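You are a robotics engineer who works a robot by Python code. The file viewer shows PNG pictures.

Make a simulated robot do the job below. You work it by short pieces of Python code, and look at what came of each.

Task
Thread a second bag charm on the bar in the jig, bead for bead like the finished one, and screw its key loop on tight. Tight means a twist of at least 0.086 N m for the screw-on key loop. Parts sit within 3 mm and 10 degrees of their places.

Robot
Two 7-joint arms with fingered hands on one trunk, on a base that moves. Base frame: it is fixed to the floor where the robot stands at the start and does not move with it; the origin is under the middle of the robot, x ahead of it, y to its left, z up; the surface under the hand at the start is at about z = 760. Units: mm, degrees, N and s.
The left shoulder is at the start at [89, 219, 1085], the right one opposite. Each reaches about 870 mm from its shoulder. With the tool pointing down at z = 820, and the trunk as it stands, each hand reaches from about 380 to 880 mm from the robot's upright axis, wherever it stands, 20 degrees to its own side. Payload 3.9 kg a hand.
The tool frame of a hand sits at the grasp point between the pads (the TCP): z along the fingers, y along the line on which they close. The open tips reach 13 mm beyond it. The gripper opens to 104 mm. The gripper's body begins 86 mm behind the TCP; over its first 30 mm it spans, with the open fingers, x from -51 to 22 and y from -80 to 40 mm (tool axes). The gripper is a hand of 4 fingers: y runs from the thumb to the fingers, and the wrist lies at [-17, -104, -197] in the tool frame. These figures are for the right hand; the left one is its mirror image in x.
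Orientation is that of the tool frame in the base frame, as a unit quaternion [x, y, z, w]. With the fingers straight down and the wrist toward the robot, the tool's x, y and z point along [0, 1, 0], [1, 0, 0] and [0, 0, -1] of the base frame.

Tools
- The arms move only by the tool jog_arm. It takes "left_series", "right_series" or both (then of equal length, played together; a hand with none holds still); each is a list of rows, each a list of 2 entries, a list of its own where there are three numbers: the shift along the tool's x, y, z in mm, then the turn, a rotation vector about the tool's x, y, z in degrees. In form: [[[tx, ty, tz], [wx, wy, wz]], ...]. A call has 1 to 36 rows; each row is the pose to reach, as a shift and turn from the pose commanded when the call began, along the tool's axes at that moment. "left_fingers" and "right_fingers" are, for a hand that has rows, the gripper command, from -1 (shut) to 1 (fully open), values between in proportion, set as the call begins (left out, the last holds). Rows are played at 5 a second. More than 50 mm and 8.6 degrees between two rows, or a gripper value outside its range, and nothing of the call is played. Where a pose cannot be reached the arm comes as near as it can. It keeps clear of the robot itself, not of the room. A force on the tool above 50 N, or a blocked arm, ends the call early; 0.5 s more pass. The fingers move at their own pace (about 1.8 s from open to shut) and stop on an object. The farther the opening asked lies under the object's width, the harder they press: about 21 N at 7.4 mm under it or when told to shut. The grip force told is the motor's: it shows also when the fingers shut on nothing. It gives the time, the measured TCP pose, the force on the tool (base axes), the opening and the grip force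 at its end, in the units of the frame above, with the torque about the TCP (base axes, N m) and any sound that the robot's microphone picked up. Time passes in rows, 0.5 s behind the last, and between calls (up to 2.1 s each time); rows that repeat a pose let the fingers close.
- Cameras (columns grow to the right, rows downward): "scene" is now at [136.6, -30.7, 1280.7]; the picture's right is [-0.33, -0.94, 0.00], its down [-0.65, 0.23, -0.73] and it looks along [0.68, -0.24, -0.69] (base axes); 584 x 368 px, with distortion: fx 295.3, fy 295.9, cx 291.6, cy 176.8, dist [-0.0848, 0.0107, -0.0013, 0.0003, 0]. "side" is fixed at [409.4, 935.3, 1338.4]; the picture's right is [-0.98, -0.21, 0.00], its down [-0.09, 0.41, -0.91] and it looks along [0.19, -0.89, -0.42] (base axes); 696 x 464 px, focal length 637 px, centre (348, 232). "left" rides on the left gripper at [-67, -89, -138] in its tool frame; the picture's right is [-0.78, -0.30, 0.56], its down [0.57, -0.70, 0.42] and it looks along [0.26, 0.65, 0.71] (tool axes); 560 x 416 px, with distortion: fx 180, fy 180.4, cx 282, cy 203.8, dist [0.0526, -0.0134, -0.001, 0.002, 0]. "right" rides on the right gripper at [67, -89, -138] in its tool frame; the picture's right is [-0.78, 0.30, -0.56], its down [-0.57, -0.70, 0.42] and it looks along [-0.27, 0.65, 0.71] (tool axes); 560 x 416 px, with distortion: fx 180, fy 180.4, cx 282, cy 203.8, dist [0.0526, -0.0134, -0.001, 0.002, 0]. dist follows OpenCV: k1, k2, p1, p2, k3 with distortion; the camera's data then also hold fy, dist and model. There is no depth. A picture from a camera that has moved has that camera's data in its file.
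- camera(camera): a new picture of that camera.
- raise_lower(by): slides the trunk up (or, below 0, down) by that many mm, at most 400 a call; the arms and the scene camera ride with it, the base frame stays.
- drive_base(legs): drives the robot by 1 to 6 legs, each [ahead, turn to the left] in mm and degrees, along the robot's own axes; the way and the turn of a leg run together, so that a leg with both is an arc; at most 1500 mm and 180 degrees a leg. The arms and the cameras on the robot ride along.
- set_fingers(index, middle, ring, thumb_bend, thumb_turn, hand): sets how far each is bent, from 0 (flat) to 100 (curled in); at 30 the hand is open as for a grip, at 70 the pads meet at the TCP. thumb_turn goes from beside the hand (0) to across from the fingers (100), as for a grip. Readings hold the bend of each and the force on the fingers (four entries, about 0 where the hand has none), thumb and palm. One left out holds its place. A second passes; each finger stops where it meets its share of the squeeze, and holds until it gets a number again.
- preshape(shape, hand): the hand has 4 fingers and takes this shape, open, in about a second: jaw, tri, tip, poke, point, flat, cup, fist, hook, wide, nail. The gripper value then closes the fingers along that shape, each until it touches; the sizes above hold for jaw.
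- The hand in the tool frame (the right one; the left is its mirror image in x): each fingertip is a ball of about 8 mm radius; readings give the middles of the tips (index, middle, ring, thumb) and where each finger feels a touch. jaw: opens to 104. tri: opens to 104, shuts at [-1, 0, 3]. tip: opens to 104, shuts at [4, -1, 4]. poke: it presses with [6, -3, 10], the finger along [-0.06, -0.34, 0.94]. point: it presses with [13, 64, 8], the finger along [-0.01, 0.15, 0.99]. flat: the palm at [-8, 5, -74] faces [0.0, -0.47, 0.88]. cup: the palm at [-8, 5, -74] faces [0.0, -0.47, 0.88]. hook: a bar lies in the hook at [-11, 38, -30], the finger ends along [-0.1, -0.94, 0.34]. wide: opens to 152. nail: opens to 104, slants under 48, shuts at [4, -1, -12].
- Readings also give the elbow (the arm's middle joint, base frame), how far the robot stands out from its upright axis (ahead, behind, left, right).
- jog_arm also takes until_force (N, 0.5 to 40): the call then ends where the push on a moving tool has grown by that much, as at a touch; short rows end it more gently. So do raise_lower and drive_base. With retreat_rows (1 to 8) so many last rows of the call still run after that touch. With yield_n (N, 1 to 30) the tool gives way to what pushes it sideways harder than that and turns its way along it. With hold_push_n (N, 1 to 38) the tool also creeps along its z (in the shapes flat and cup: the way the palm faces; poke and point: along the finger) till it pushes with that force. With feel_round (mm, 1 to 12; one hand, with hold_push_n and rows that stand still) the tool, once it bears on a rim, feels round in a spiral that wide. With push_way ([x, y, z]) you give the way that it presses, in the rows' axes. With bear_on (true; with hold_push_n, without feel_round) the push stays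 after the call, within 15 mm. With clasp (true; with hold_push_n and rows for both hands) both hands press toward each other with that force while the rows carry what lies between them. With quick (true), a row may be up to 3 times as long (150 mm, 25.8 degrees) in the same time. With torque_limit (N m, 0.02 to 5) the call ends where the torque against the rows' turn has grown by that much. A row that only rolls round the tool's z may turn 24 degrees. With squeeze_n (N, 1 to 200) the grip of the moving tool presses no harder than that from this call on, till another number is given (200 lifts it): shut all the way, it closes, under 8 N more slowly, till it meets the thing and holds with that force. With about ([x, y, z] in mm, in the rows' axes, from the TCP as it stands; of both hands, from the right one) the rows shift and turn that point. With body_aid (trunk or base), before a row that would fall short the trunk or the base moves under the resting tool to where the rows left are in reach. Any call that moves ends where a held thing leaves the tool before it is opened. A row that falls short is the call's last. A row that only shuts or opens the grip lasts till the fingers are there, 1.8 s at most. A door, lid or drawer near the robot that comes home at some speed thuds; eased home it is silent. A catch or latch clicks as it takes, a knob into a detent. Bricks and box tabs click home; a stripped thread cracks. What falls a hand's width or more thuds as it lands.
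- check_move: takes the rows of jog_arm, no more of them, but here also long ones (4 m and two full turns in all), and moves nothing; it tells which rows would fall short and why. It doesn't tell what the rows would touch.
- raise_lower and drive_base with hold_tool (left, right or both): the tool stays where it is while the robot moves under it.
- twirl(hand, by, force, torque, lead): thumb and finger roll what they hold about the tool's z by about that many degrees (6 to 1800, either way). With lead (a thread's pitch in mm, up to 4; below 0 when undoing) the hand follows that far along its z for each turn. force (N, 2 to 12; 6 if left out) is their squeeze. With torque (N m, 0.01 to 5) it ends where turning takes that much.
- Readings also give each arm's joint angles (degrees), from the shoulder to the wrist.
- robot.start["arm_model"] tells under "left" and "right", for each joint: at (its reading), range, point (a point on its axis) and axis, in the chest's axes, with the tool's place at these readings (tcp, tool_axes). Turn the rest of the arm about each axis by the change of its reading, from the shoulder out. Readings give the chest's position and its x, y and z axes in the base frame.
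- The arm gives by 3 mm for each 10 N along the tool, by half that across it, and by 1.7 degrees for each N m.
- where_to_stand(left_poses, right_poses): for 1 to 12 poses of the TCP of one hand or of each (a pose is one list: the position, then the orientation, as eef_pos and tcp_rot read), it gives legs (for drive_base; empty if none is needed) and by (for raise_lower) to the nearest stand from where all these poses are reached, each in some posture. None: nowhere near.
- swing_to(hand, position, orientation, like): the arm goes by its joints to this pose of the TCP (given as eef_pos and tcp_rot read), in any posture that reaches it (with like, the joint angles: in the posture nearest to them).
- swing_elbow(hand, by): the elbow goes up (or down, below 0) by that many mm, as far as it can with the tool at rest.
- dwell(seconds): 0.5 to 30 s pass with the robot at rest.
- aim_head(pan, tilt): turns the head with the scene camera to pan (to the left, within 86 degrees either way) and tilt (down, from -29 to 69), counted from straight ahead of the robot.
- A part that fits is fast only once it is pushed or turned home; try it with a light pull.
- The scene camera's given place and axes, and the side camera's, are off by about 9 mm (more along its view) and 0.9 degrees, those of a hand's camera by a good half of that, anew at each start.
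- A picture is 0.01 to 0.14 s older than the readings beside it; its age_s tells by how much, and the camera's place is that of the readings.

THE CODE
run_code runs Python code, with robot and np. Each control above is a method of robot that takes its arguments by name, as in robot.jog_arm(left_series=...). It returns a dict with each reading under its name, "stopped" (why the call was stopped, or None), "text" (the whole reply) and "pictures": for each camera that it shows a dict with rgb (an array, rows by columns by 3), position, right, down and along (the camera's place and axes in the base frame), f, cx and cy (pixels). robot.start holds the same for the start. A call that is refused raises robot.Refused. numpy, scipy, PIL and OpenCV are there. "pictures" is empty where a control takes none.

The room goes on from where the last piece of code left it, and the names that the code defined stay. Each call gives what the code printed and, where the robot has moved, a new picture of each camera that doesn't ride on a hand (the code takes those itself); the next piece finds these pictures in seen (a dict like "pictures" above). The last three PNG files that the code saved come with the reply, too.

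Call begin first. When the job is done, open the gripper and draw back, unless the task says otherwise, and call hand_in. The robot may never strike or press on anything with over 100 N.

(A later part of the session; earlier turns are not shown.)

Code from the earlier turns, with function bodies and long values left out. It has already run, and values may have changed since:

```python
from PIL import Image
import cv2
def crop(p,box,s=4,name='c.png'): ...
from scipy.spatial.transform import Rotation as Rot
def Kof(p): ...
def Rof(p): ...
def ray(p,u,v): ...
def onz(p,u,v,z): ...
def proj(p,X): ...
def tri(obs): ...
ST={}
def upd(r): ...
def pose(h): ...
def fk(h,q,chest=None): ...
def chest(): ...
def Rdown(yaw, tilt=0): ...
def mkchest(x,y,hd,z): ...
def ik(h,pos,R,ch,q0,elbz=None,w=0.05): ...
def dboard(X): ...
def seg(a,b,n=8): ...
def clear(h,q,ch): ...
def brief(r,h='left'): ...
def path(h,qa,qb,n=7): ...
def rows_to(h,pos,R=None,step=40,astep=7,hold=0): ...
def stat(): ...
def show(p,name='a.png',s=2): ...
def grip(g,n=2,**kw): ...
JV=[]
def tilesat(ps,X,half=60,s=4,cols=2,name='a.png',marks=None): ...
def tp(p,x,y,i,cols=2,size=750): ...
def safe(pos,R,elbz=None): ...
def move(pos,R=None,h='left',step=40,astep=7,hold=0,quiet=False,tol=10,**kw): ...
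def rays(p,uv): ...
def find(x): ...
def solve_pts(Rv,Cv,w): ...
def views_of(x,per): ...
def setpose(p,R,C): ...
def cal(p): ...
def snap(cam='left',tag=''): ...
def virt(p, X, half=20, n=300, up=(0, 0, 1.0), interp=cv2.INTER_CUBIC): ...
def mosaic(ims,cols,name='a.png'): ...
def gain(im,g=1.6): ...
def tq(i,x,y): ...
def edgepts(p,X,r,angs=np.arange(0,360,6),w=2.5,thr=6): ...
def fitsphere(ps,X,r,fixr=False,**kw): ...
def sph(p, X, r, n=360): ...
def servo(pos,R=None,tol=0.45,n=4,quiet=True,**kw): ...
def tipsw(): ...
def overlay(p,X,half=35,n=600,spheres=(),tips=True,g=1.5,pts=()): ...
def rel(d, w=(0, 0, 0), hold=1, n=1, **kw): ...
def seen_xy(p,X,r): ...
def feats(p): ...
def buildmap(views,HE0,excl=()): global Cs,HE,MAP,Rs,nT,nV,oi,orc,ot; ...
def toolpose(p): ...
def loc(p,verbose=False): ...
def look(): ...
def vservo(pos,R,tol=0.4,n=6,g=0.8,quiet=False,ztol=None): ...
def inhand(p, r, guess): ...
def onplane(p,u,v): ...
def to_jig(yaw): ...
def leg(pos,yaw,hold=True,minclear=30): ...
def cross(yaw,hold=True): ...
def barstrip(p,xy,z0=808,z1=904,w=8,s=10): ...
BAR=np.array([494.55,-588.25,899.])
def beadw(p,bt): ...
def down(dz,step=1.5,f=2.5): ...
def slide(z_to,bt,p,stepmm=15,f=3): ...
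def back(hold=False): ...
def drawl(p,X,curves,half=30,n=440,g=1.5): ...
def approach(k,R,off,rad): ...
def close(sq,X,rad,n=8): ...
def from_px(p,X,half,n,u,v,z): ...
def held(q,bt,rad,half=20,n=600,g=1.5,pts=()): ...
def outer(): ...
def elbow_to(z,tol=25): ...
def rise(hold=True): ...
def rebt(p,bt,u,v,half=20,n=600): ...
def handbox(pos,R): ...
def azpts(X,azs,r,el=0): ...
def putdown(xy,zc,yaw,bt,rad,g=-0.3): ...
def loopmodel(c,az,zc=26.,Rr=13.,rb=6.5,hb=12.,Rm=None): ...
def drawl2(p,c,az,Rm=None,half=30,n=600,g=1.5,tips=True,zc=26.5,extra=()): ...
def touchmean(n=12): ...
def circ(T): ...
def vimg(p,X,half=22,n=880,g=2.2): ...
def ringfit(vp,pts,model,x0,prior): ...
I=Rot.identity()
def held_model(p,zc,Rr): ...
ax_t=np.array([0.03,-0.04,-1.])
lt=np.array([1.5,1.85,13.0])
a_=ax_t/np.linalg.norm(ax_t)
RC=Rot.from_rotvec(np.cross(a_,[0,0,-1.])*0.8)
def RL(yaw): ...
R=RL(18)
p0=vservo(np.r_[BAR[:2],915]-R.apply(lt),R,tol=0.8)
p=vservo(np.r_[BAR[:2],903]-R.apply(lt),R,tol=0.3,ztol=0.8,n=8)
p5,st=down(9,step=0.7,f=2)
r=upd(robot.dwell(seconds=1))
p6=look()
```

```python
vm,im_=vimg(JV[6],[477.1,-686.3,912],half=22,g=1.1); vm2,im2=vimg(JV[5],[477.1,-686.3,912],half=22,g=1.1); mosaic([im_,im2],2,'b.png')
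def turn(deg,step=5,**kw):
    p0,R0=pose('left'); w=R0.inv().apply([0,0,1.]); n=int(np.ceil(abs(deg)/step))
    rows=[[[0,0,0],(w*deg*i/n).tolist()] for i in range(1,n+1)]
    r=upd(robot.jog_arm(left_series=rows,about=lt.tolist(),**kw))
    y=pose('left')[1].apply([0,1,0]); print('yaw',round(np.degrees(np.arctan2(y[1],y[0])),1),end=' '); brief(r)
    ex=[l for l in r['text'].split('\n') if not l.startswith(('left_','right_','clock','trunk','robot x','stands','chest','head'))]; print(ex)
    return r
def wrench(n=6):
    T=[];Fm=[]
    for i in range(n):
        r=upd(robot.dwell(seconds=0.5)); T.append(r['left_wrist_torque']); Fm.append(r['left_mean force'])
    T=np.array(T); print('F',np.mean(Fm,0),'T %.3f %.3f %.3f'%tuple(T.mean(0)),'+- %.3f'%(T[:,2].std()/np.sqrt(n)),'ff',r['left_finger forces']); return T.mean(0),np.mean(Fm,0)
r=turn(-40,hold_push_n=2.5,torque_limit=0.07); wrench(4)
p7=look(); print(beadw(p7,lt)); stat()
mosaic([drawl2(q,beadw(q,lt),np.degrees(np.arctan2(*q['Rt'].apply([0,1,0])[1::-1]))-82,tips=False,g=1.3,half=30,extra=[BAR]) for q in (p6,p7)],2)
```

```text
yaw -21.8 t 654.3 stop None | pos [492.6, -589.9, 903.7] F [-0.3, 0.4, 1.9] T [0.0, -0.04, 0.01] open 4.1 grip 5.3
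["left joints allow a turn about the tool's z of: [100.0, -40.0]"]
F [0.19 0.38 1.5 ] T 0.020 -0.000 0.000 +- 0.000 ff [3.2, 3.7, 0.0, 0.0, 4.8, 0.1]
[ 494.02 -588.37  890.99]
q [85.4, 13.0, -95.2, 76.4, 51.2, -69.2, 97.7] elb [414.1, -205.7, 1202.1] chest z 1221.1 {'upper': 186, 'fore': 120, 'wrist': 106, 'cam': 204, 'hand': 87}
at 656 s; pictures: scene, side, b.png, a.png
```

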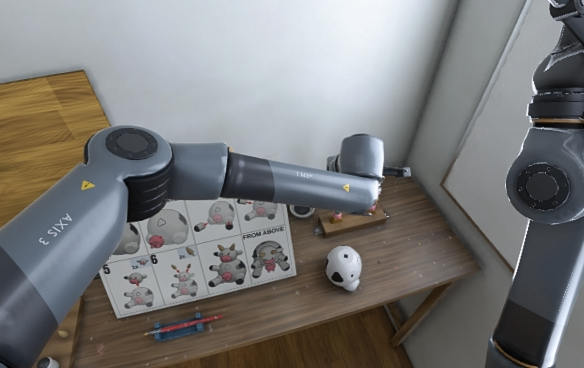

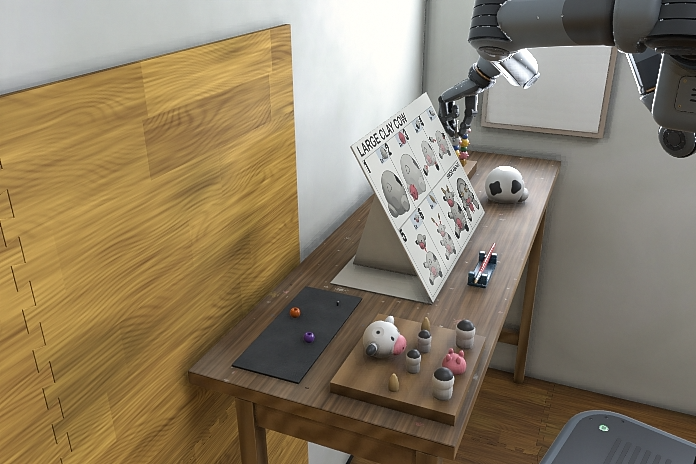

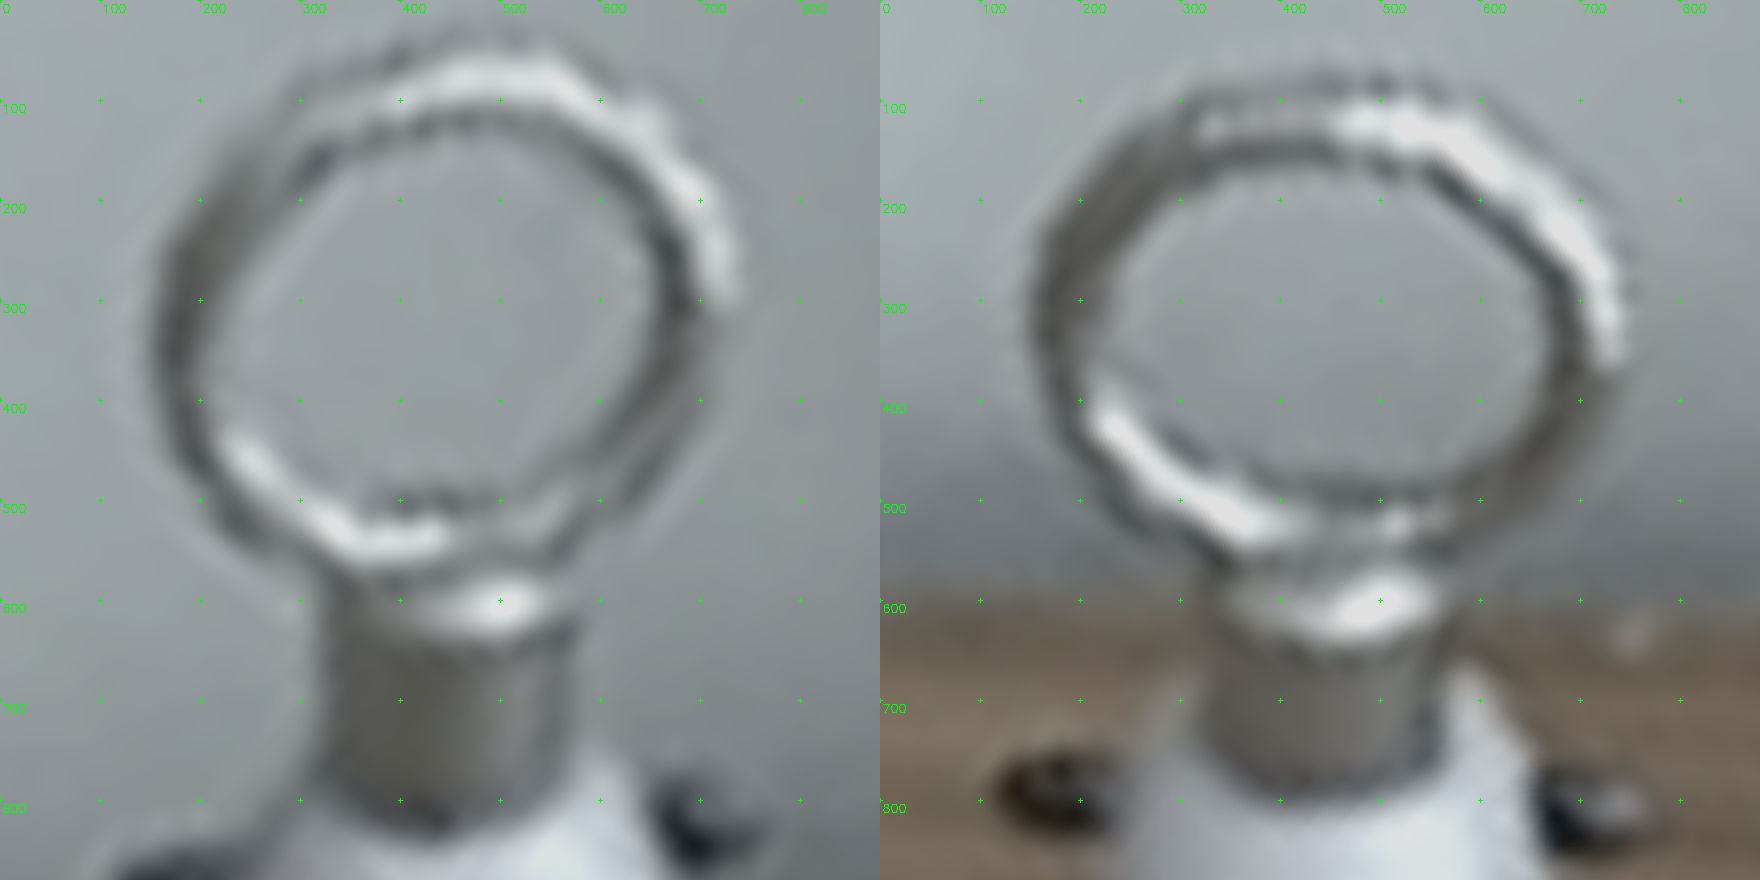

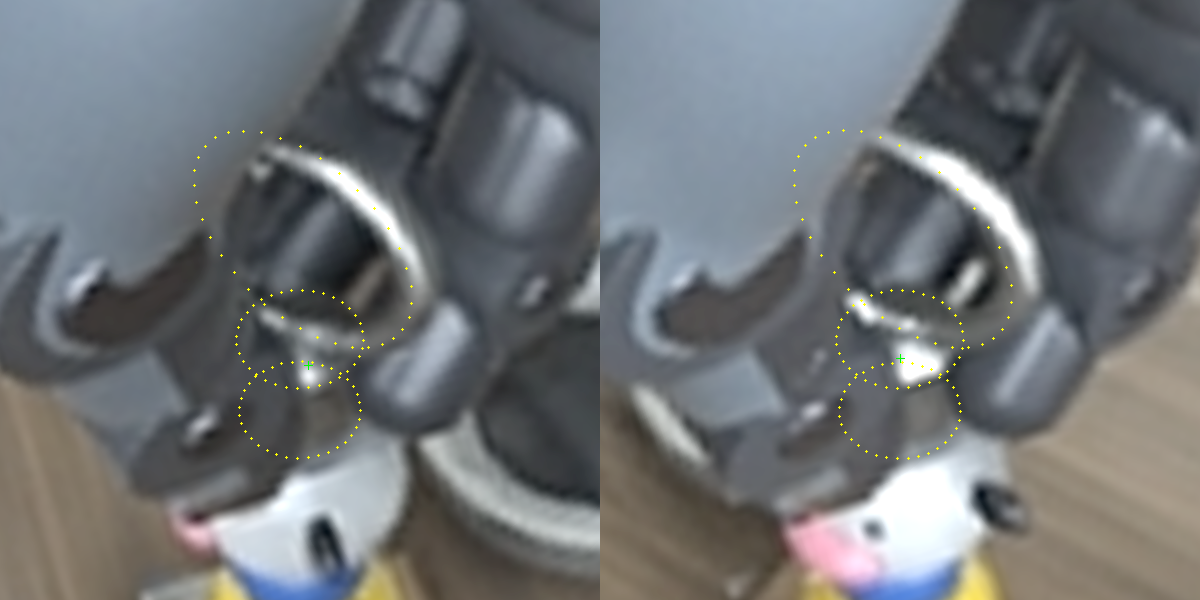

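```python
pm=[(190,350),(215,220),(320,120),(480,80),(620,135),(695,260),(670,400),(570,505),(240,470)]
pm2=[(190,320),(230,200),(330,130),(450,115),(590,165),(690,270),(700,390),(610,500),(250,445)]
for v_,pt in((vm,pm),(vm2,pm2)):
    print(ringfit(v_,pt,lambda x:(np.array([x[0],x[1],x[2]]),I,x[3],26.4,x[4]),np.array([477.1,-686.3,892,-100,12.7]),np.array([.2,.5,3,5,.5]))[0])
r=turn(-30,hold_push_n=2.0,torque_limit=0.07); stat()
r=turn(-28,hold_push_n=2.0,torque_limit=0.07); stat(); wrench(4)
p8=look(); print(beadw(p8,lt))
r=rel([0,0,3],n=6,hold=0,until_force=3); brief(r); wrench(2); p9=look(); print(beadw(p9,lt))
def yawof(q): return np.degrees(np.arctan2(*q['Rt'].apply([0,1,0])[1::-1]))
mosaic([drawl2(q,beadw(q,lt),yawof(q)-82,tips=False,g=1.3,half=30,extra=[BAR]) for q in (p8,p9)],2)
```

```text
[ 477.08 -686.53  892.31 -104.74   12.8 ]
[ 477.09 -686.62  892.27 -104.12   12.78]
yaw -51.9 t 658.1 stop None | pos [493.5, -588.7, 901.3] F [0.2, 0.3, 0.5] T [0.02, -0.04, -0.03] open 5.7 grip 4.9
["left joints allow a turn about the tool's z of: [80.0, -70.0]"]
q [84.4, 21.3, -95.8, 82.5, 51.3, -49.9, 71.0] elb [434.1, -167.2, 1204.5] chest z 1221.0 {'upper': 181, 'fore': 89, 'wrist': 87, 'cam': 166, 'hand': 61}
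yaw -80.0 t 659.7 stop None | pos [492.4, -585.9, 903.4] F [0.1, -0.2, 1.7] T [-0.01, 0.01, -0.01] open 4.2 grip 4.8
["left joints allow a turn about the tool's z of: [50.0, -100.0]"]
q [85.5, 24.3, -95.6, 80.7, 71.6, -34.5, 30.7] elb [442.9, -156.4, 1218.9] chest z 1221.0 {'upper': 186, 'fore': 53, 'wrist': 57, 'cam': 122, 'hand': 64}
F [ 0.21 -0.11  0.93] T 0.010 -0.020 0.028 +- 0.002 ff [2.7, 3.0, 0.0, 0.0, 4.1, 0.1]
[ 493.67 -588.56  889.15]
t 663.2 stop None | pos [492.2, -587.1, 904.0] F [1.1, -0.1, -0.9] T [0.02, -0.02, 0.03] open 4.8 grip 4.9
F [ 0.21 -0.39 -1.23] T -0.005 0.000 0.010 +- 0.014 ff [2.4, 3.5, 0.0, 0.0, 4.0, 0.1]
[ 494.05 -588.85  891.17]
at 664 s; pictures: scene, side, a.png
```

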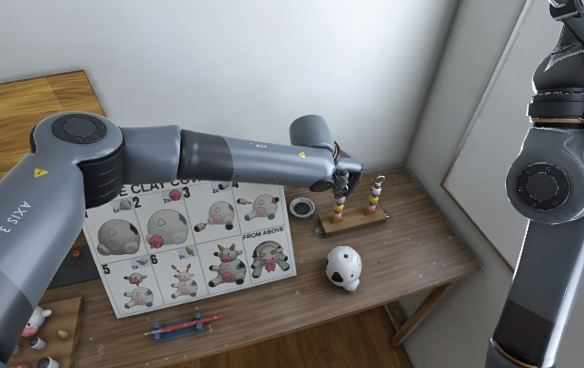

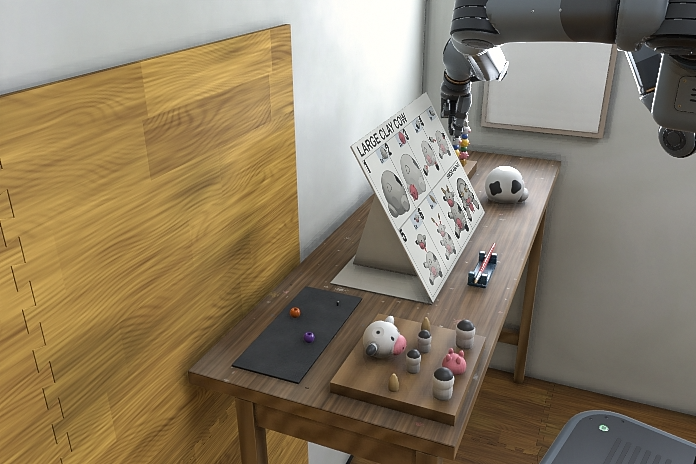

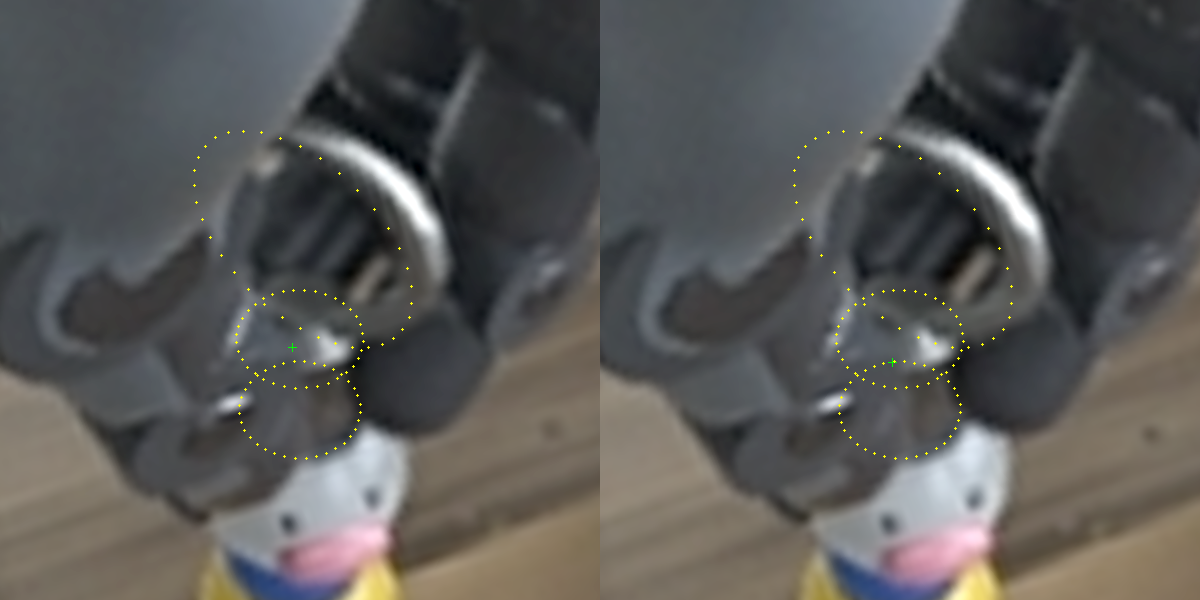

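```python
r=rel([0,0,-4],n=8,hold=0,until_force=2.2); brief(r); wrench(2); p10=look(); print(beadw(p10,lt))
mosaic([overlay(q,np.r_[BAR[:2],845],60,600,tips=False,g=1.3,pts=[BAR,np.r_[BAR[:2],805]]) for q in (p8,p9,p10)],3,'b.png')
r=grip(-0.15,5); brief(r); pa=look()
r=rel([0,0,25],n=5,until_force=3); brief(r)
r=rel([0,0,30],n=4,until_force=3); brief(r); pb=look()
r=move([470,-612,975],Rdown(-50,20),astep=5,hold=2); pc=look(); stat()
mosaic([overlay(q,np.r_[BAR[:2],875],60,600,tips=False,g=1.2) for q in (pa,pb,pc)],3)
```

```text
t 666.8 stop stopped in row 8 (left hand): the force on the tool changed by as much as was asked; the commanded pose now lies on the row's line, as far along as the tool got | pos [492.0, -586.8, 903.1] F [0.1, -0.1, 1.0] T [0.04, 0.0, 0.02] open 4.8 grip 5.5
F [0.14 0.18 1.11] T -0.025 0.005 0.005 +- 0.018 ff [2.3, 3.4, 0.1, 0.0, 4.3, 0.0]
[ 493.34 -588.09  889.  ]
t 670.2 stop None | pos [492.1, -586.8, 902.8] F [0.5, -1.3, -0.5] T [0.03, 0.02, 0.01] open 44.5 grip 0.0
t 671.9 stop None | pos [493.8, -586.5, 928.4] F [0.5, 0.0, 0.2] T [0.02, 0.02, 0.0] open 44.5 grip 0.0
t 673.7 stop None | pos [492.8, -587.5, 956.9] F [0.3, 0.0, 0.7] T [0.0, 0.02, 0.0] open 44.5 grip 0.1
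t 675.7 stop None | pos [469.2, -611.2, 975.8] F [-0.1, -0.4, 0.5] T [-0.02, -0.01, 0.01] open 44.7 grip 0.2
q [76.3, 25.9, -88.3, 95.3, 16.6, -56.9, 89.0] elb [443.4, -135.1, 1174.0] chest z 1220.9 {'upper': 158, 'fore': 138, 'wrist': 127, 'cam': 211, 'hand': 95}
at 676 s; pictures: scene, side, b.png, a.png
```

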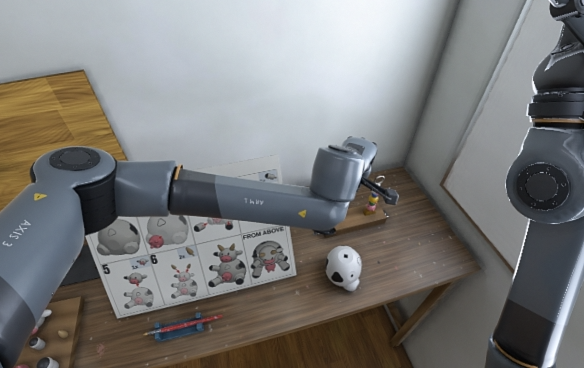

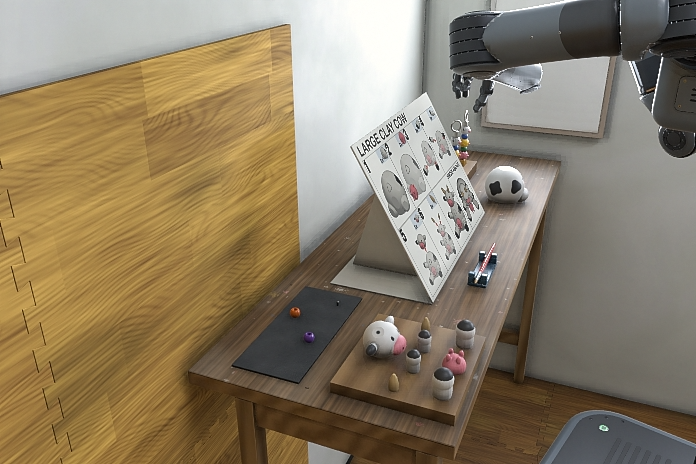

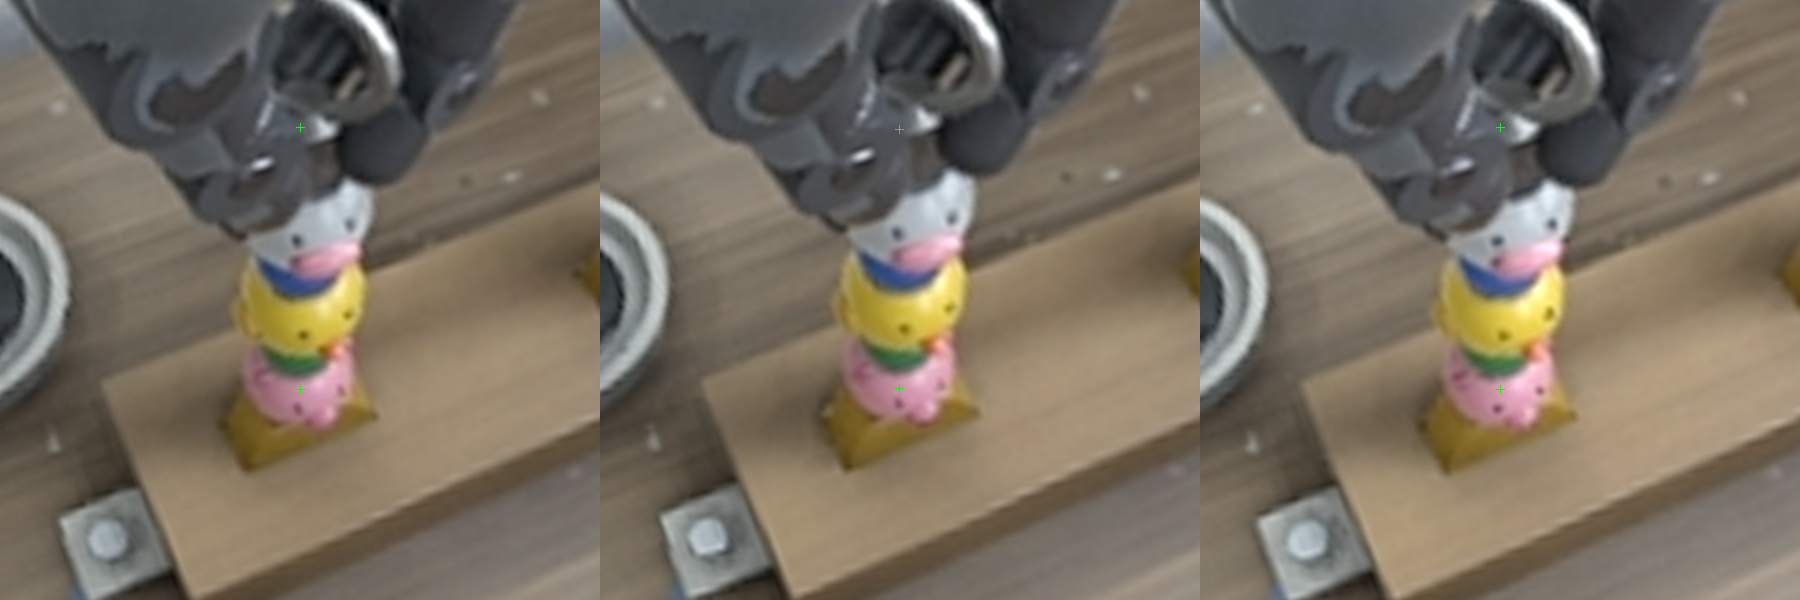

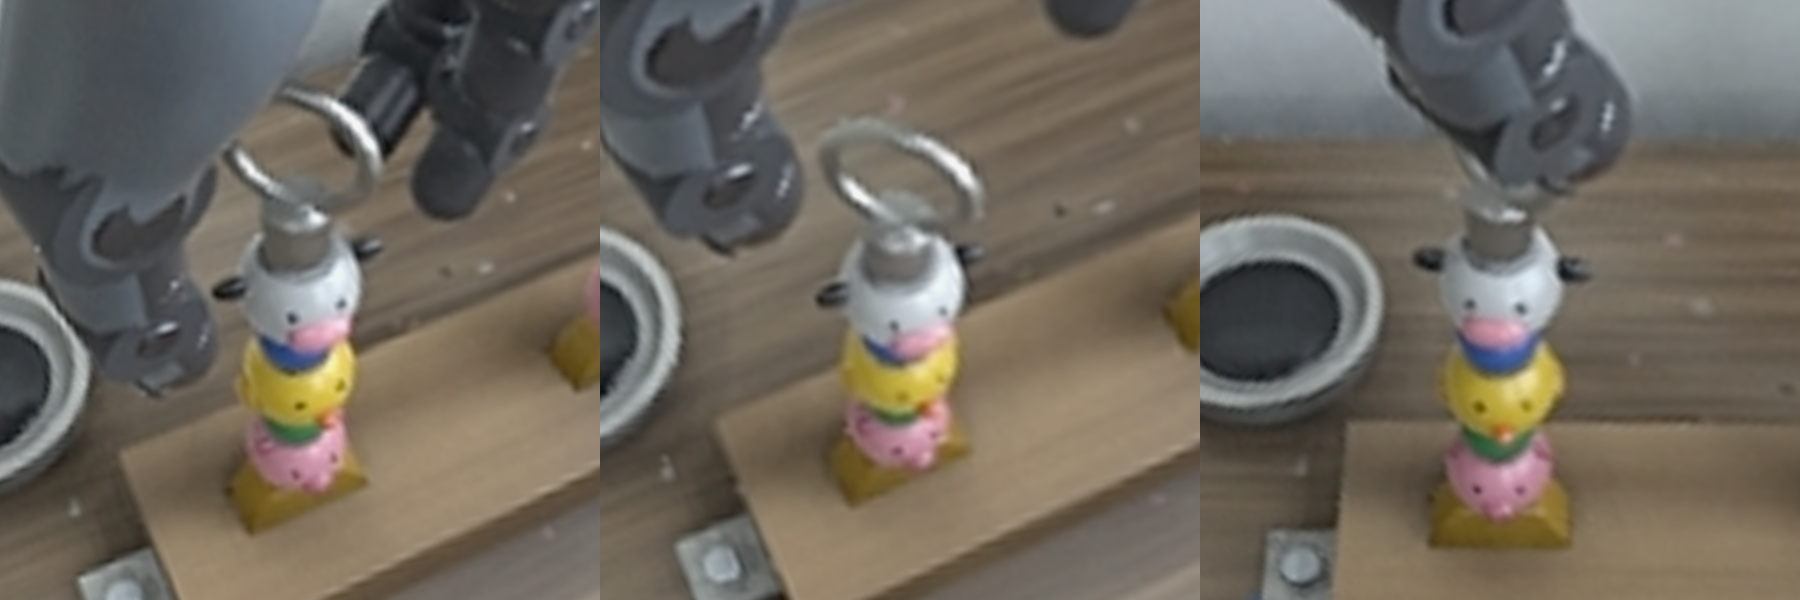

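```python
def fitloop(ps,x0,name='a.png',half=24):
    # fit ring (x,y,base z,azimuth) by maximising contrast along the tube; returns params
    ims=[drawl2(q,x0[:3],x0[3],tips=False,g=1.2,half=half,zc=26.4) for q in ps]; mosaic(ims,len(ims),name)
v1,i1=vimg(pa,np.r_[BAR[:2],912],half=22,g=1.2); v2,i2=vimg(pb,np.r_[BAR[:2],912],half=22,g=1.2); mosaic([i1,i2],2)
def faces(ps,name='b.png'):
    mosaic([gain(sph(q,np.r_[BAR[:2],z],12.1,720),1.2) for z in (881,848.8,816.2) for q in ps],len(ps),name)
faces([pb,pc])
```

```text
at 676 s; pictures: a.png, b.png
```

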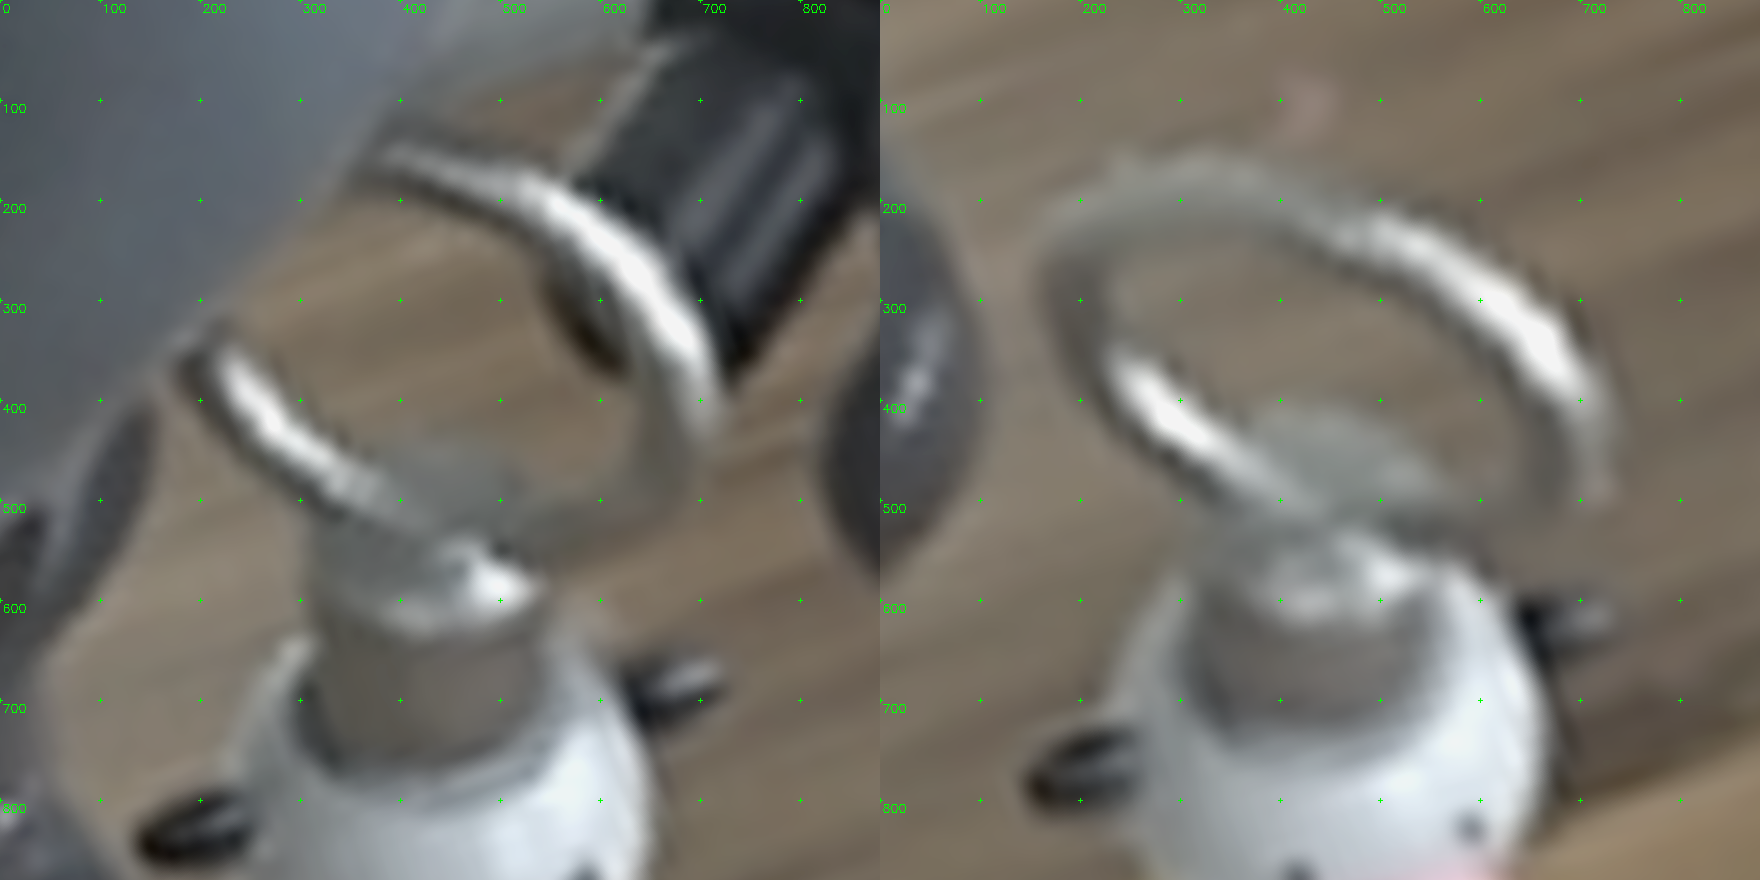

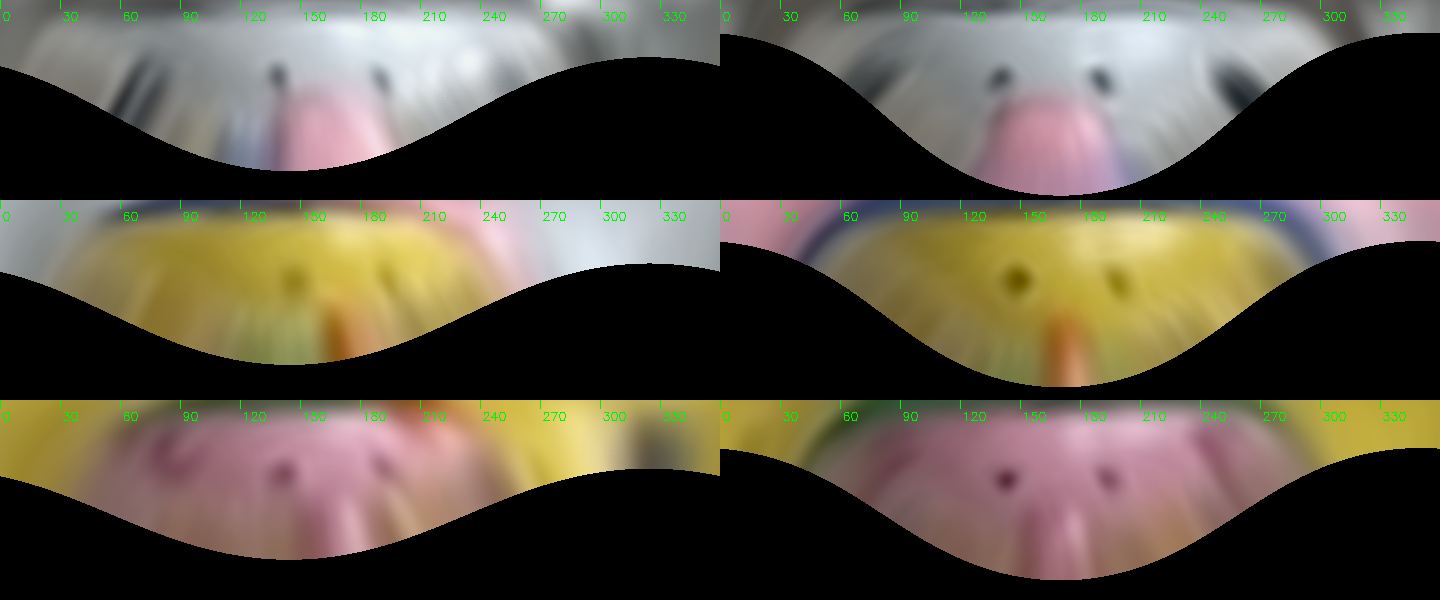

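```python
mdl=lambda x:(np.array([x[0],x[1],x[2]]),I,x[3],26.4,12.75)
pr=np.array([.4,.4,3,20.])
print(ringfit(v1,[(210,350),(280,430),(400,150),(520,190),(620,270),(675,400),(650,490),(570,520)],mdl,np.r_[BAR[:2],893,-150],pr)[0])
xl=ringfit(v2,[(200,300),(230,210),(330,190),(470,225),(600,305),(680,420),(650,520),(290,420)],mdl,np.r_[BAR[:2],893,-150],pr)[0]; print(xl)
r=move([450,-555,1010],Rdown(-35),astep=5)
r=upd(robot.preshape(shape='point',hand='left')); print(r['left_fingertips'],r['left_bend'])
r=upd(robot.dwell(seconds=0.5)); print(r['left_fingertips']); p=look(); stat()
im=cv2.resize(p['rgb'],None,fx=2,fy=2,interpolation=cv2.INTER_CUBIC)
for t in p['tips']:
    Xw=p['tcp']+p['Rt'].apply(t); u,v=proj(p,Xw); cv2.circle(im,(int(u*2+.5),int(v*2+.5)),int(2*7.5*180/np.linalg.norm(Xw-p['position'])),(255,0,0),1)
Image.fromarray(im).save('a.png')
```

```text
[ 494.81 -587.94  892.45 -146.84]
[ 494.38 -588.1   892.62 -148.96]
t 677.3 stop None | pos [449.1, -553.4, 1009.4] F [1.1, -0.1, 0.5] T [0.01, -0.02, -0.04] open 44.7 grip 0.0
[[-13.0, 68.3, -2.4], [10.4, -7.4, -53.1], [30.6, -11.3, -55.2], [-19.7, 31.1, -26.4]] [26.0, 98.0, 96.0, 95.0, 84.0]
[[-12.2, 63.1, 0.3], [11.2, -6.2, -55.9], [29.6, -10.1, -62.0], [-17.8, 30.9, -25.5]]
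q [82.3, 27.8, -79.5, 102.2, 47.1, -78.7, 86.5] elb [448.1, -134.2, 1211.9] chest z 1217.9 {'upper': 179, 'fore': 177, 'wrist': 136, 'cam': 240, 'hand': 99}
at 679 s; pictures: scene, side, a.png
```

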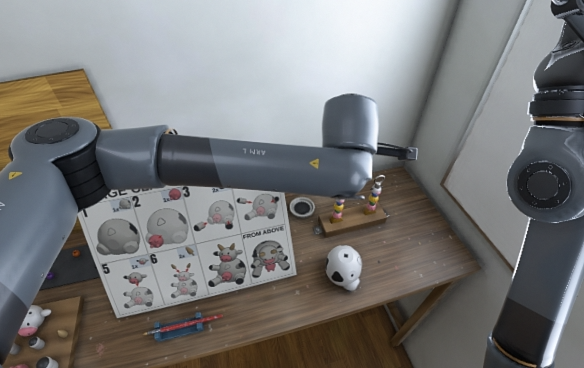

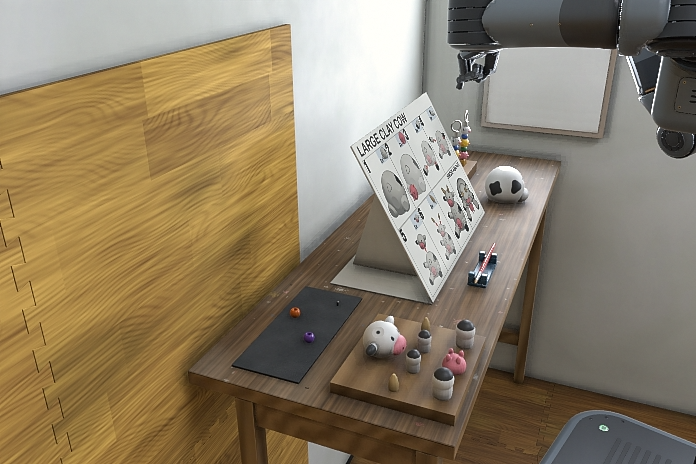

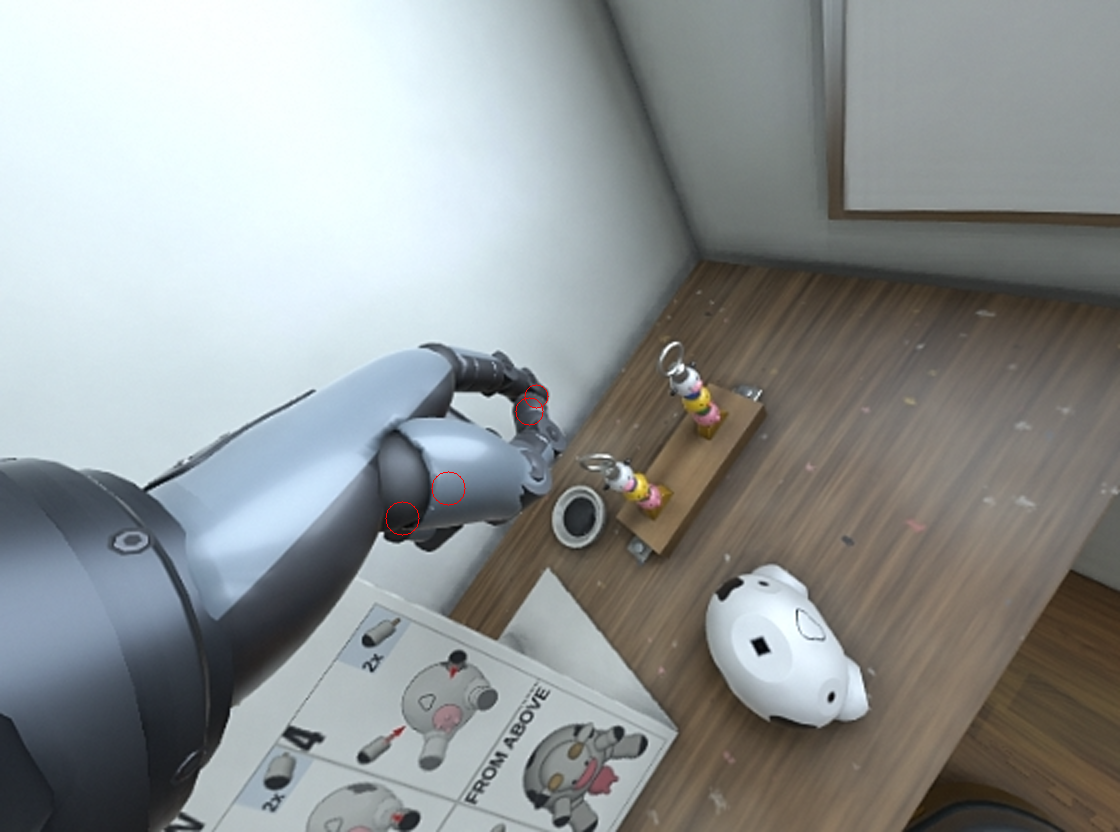

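```python
r=upd(robot.set_fingers(thumb_bend=35,thumb_turn=100,hand='left')); r=upd(robot.dwell(seconds=0.8)); print(r['left_fingertips'],r['left_bend'])
tips=[]
for i in range(3):
    r=rel([0,0,-3],hold=1); tips.append(r['left_fingertips'][0])
ft=np.mean(tips,0); print(ft)
R=Rdown(-35); RHO=16.0; ang=115.
def fpos(a,z=919.): return np.r_[BAR[:2]+RHO*np.array([np.cos(np.radians(a)),np.sin(np.radians(a))]),z]
print(safe(fpos(ang)-R.apply(ft),R))
r=move(fpos(ang,965)-R.apply(ft),R)
p0=vservo(fpos(ang,945)-R.apply(ft),R,tol=0.8)
r=rel([0,0,-25],n=10,hold=0,until_force=2); brief(r)
p=vservo(fpos(ang)-R.apply(ft),R,tol=0.7); stat()
mosaic([drawl2(q,np.r_[BAR[:2],892.5],-148,g=1.25,half=45,zc=26.4) for q in (p0,p)],2)
```

```text
[[-12.2, 63.1, 0.3], [12.2, -7.0, -56.3], [29.6, -10.1, -62.0], [-5.1, -15.7, 4.4]] [29.0, 100.0, 100.0, 39.0, 98.0]
[-12.2  63.1   0.3]
(np.float64(0.00020790015332188105), np.float64(73.69447744844543), {'upper': np.float64(174.35810510463682), 'fore': np.float64(150.81324878192808), 'wrist': np.float64(92.30428563155706), 'cam': np.float64(197.89479992749426), 'hand': np.float64(73.69447744844543)}, array([ 81.95,  29.95, -94.01, 104.63,  40.46, -69.19,  97.22]))
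t 684.6 stop None | pos [442.9, -524.5, 961.3] F [0.1, -1.1, 0.6] T [0.02, 0.0, -0.01] open 103.2 grip 0.0
vservo 1 nin 110 err [-0.66  0.21  0.53] [-0.27  0.17  0.03] F [-0.2, 0.4, 0.2] ff [0.1, 0.0, 0.0, 0.1, 0.0, 0.0]
t 688.1 stop None | pos [442.8, -527.3, 921.0] F [-0.2, 0.1, -0.5] T [-0.01, 0.02, 0.0] open 103.2 grip 0.0
vservo 1 nin 108 err [-0.49  0.24 -0.29] [-0.24  0.18  0.02] F [-0.7, -0.2, -0.5] ff [0.0, 0.0, 0.0, 0.0, 0.0, 0.0]
q [74.3, 28.7, -87.1, 103.7, 36.2, -74.0, 91.6] elb [449.5, -119.2, 1168.3] chest z 1217.9 {'upper': 152, 'fore': 143, 'wrist': 92, 'cam': 197, 'hand': 74}
at 689 s; pictures: scene, side, a.png
```

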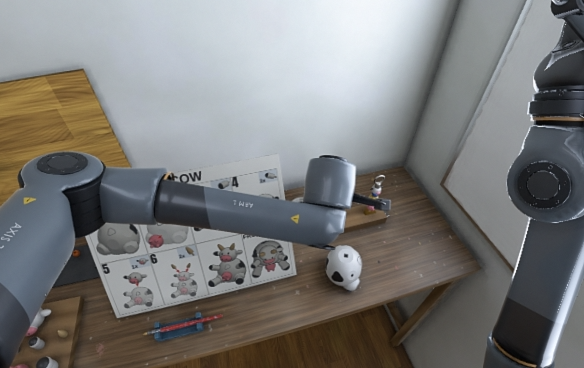

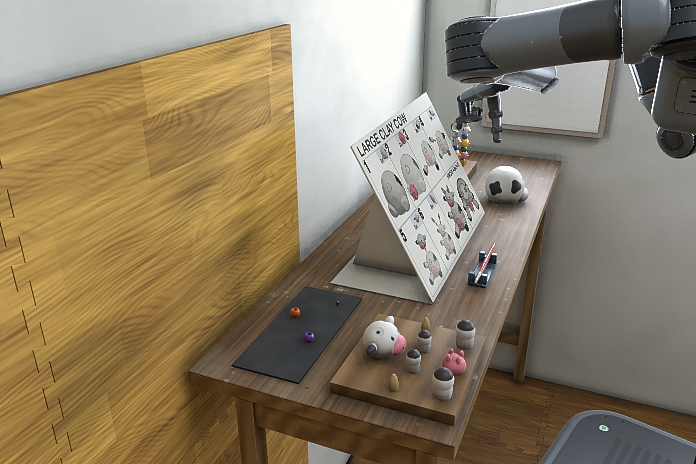

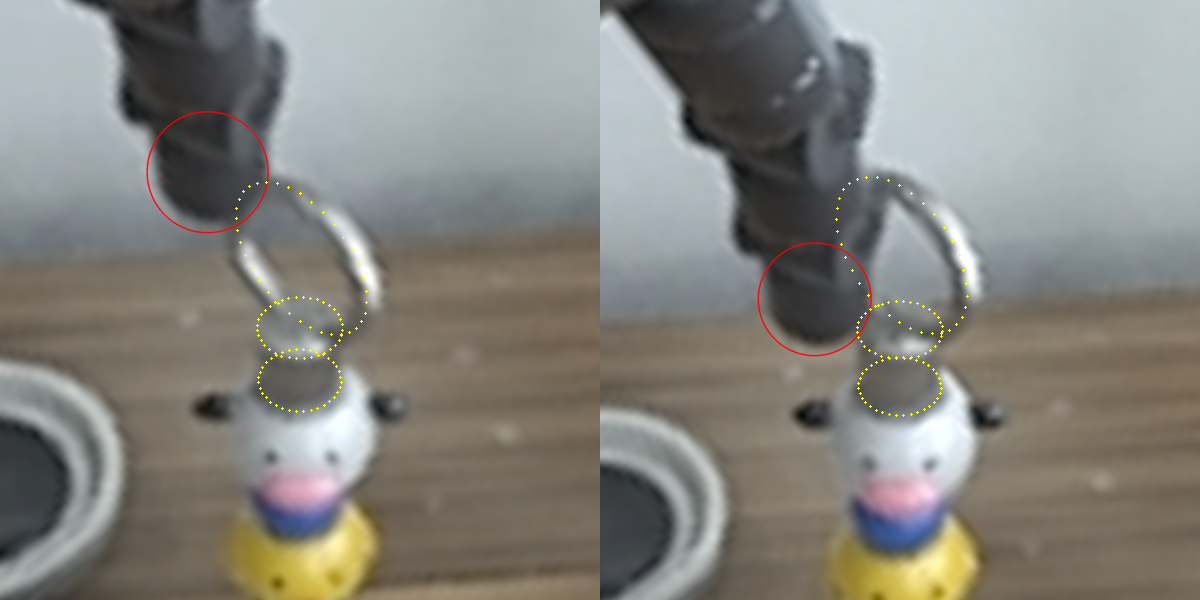

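```python
def crank(deg,f=2.0,step=10):
    global ang
    p=look(); cur=beadw(p,ft); n=int(np.ceil(deg/step)); R0=pose('left')[1]
    e=fpos(ang)-cur
    rows=[[R0.inv().apply(fpos(ang-deg*i/n)-fpos(ang)+e*min(1,i/3)*0.7).tolist(),[0,0,0]] for i in range(1,n+1)]
    r=upd(robot.jog_arm(left_series=rows,until_force=f)); st=r['stopped']; print(st,[l for l in r['text'].split('\n') if not l.startswith(('left_','right_','clock','trunk','robot x','stands','chest','head','left joints'))])
    r=upd(robot.dwell(seconds=0.6)); p=look(); d=beadw(p,ft)-np.r_[BAR[:2],919]
    a=np.degrees(np.arctan2(d[1],d[0])); tgt=ang-deg; ang=a+360*np.round(((ang-deg/2 if st else tgt)-a)/360)
    print('ang',round(ang,1),'rho',round(np.hypot(*d[:2]),1),'dz',round(d[2],1),'F',r['left_mean force'],r['left_finger forces'],r.get('left_touch'))
    return p,st
pa,st=crank(90)
pb=pa
if not st: pb,st=crank(90)
mosaic([overlay(q,np.r_[BAR[:2],895],50,600,g=1.25,pts=[BAR]) for q in (p,pa,pb)],3)
```

```text
None []
ang 23.5 rho 17.5 dz -1.0 F [-1.23, 0.9, -0.27] [1.3, 0.1, 0.1, 0.1, 0.1, 0.0] [[-15.9, 66.3, 7.0], None, None, None]
stopped in row 4 (left hand): the force on the tool changed by as much as was asked; the commanded pose now lies on the row's line, as far along as the tool got ["stopped in row 4 (left hand): the force on the tool changed by as much as was asked; the commanded pose now lies on the row's line, as far along as the tool got"]
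ang 9.0 rho 17.1 dz 0.6 F [-1.15, 0.41, -0.01] [0.9, 0.1, 0.0, 0.0, 0.1, 0.1] [[-18.1, 67.6, -2.0], None, None, None]
at 693 s; pictures: scene, side, a.png
```

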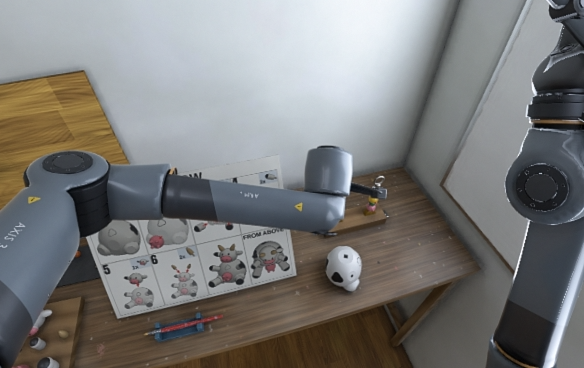

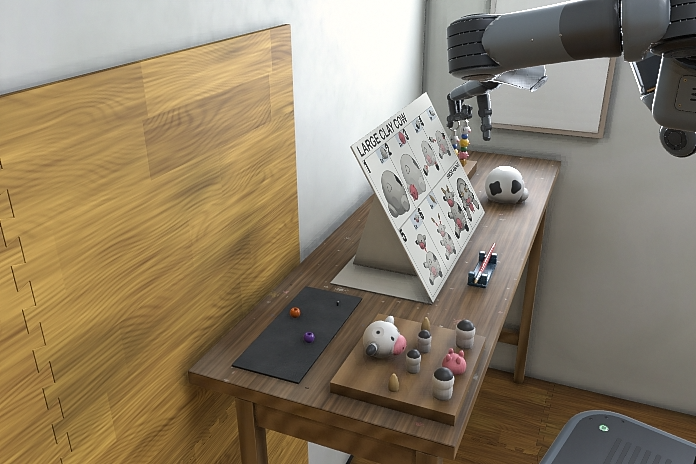

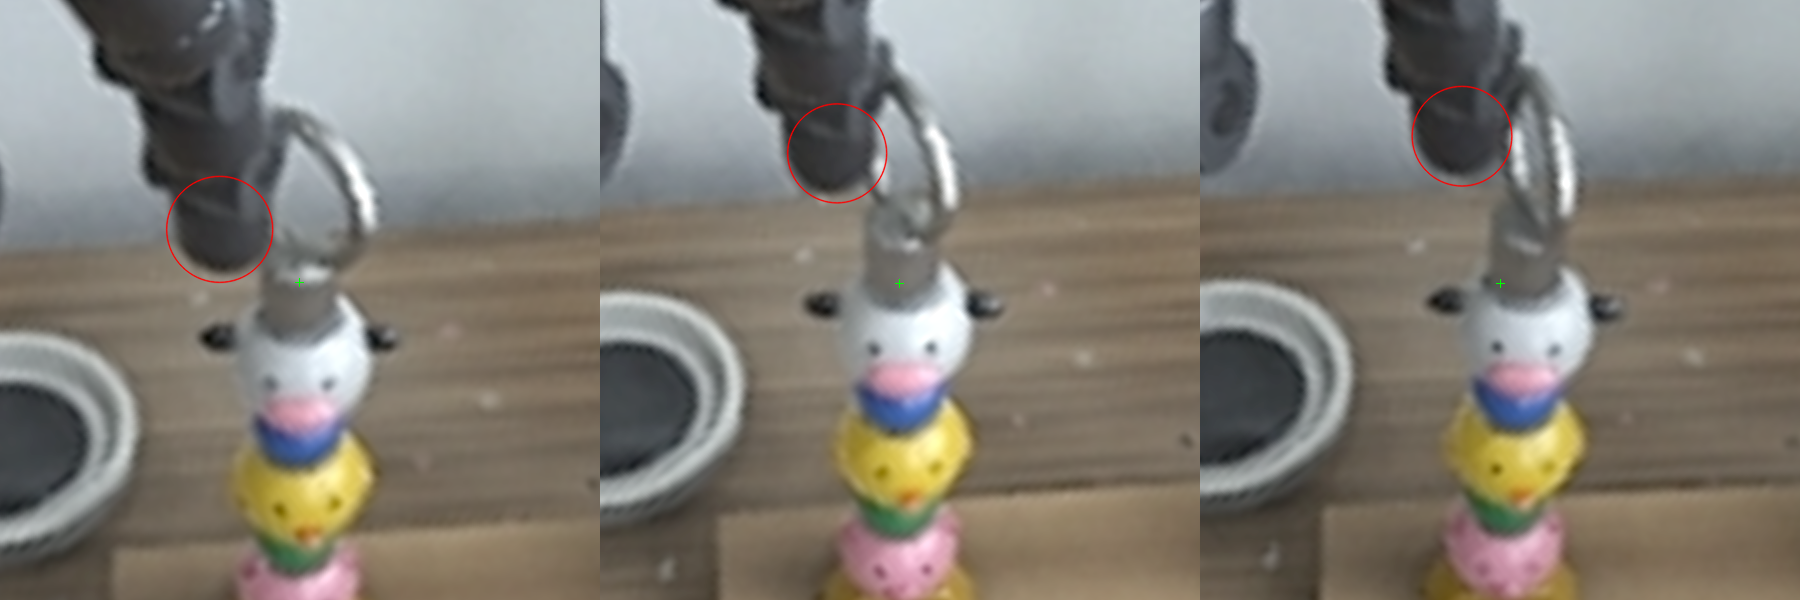

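```python
R0=pose('left')[1]
rows=[[R0.inv().apply(fpos(ang+12*i)-fpos(ang)).tolist(),[0,0,0]] for i in range(1,8)]
r=upd(robot.jog_arm(left_series=rows)); ang+=84
r=upd(robot.dwell(seconds=0.6)); print(r['left_mean force'],r['left_finger forces']); pa=look()
r=rel([0,0,45],n=9,until_force=2.5); brief(r); pb=look()
mosaic([overlay(q,np.r_[BAR[:2],865],75,600,g=1.25,tips=False,pts=[BAR,np.r_[BAR[:2],805]]) for q in (p,pa,pb)],3)
v1,i1=vimg(pa,np.r_[BAR[:2],912],half=22,g=1.2); v2,i2=vimg(pb,np.r_[BAR[:2],912],half=22,g=1.2); mosaic([i1,i2],2,'b.png')
```

```text
[-0.12, -0.01, 0.18] [0.1, 0.0, 0.0, 0.0, 0.0, 0.0]
t 697.9 stop None | pos [450.1, -526.5, 965.7] F [0.4, -0.6, 0.0] T [0.01, 0.02, 0.02] open 102.6 grip 0.0
at 698 s; pictures: scene, side, a.png, b.png
```

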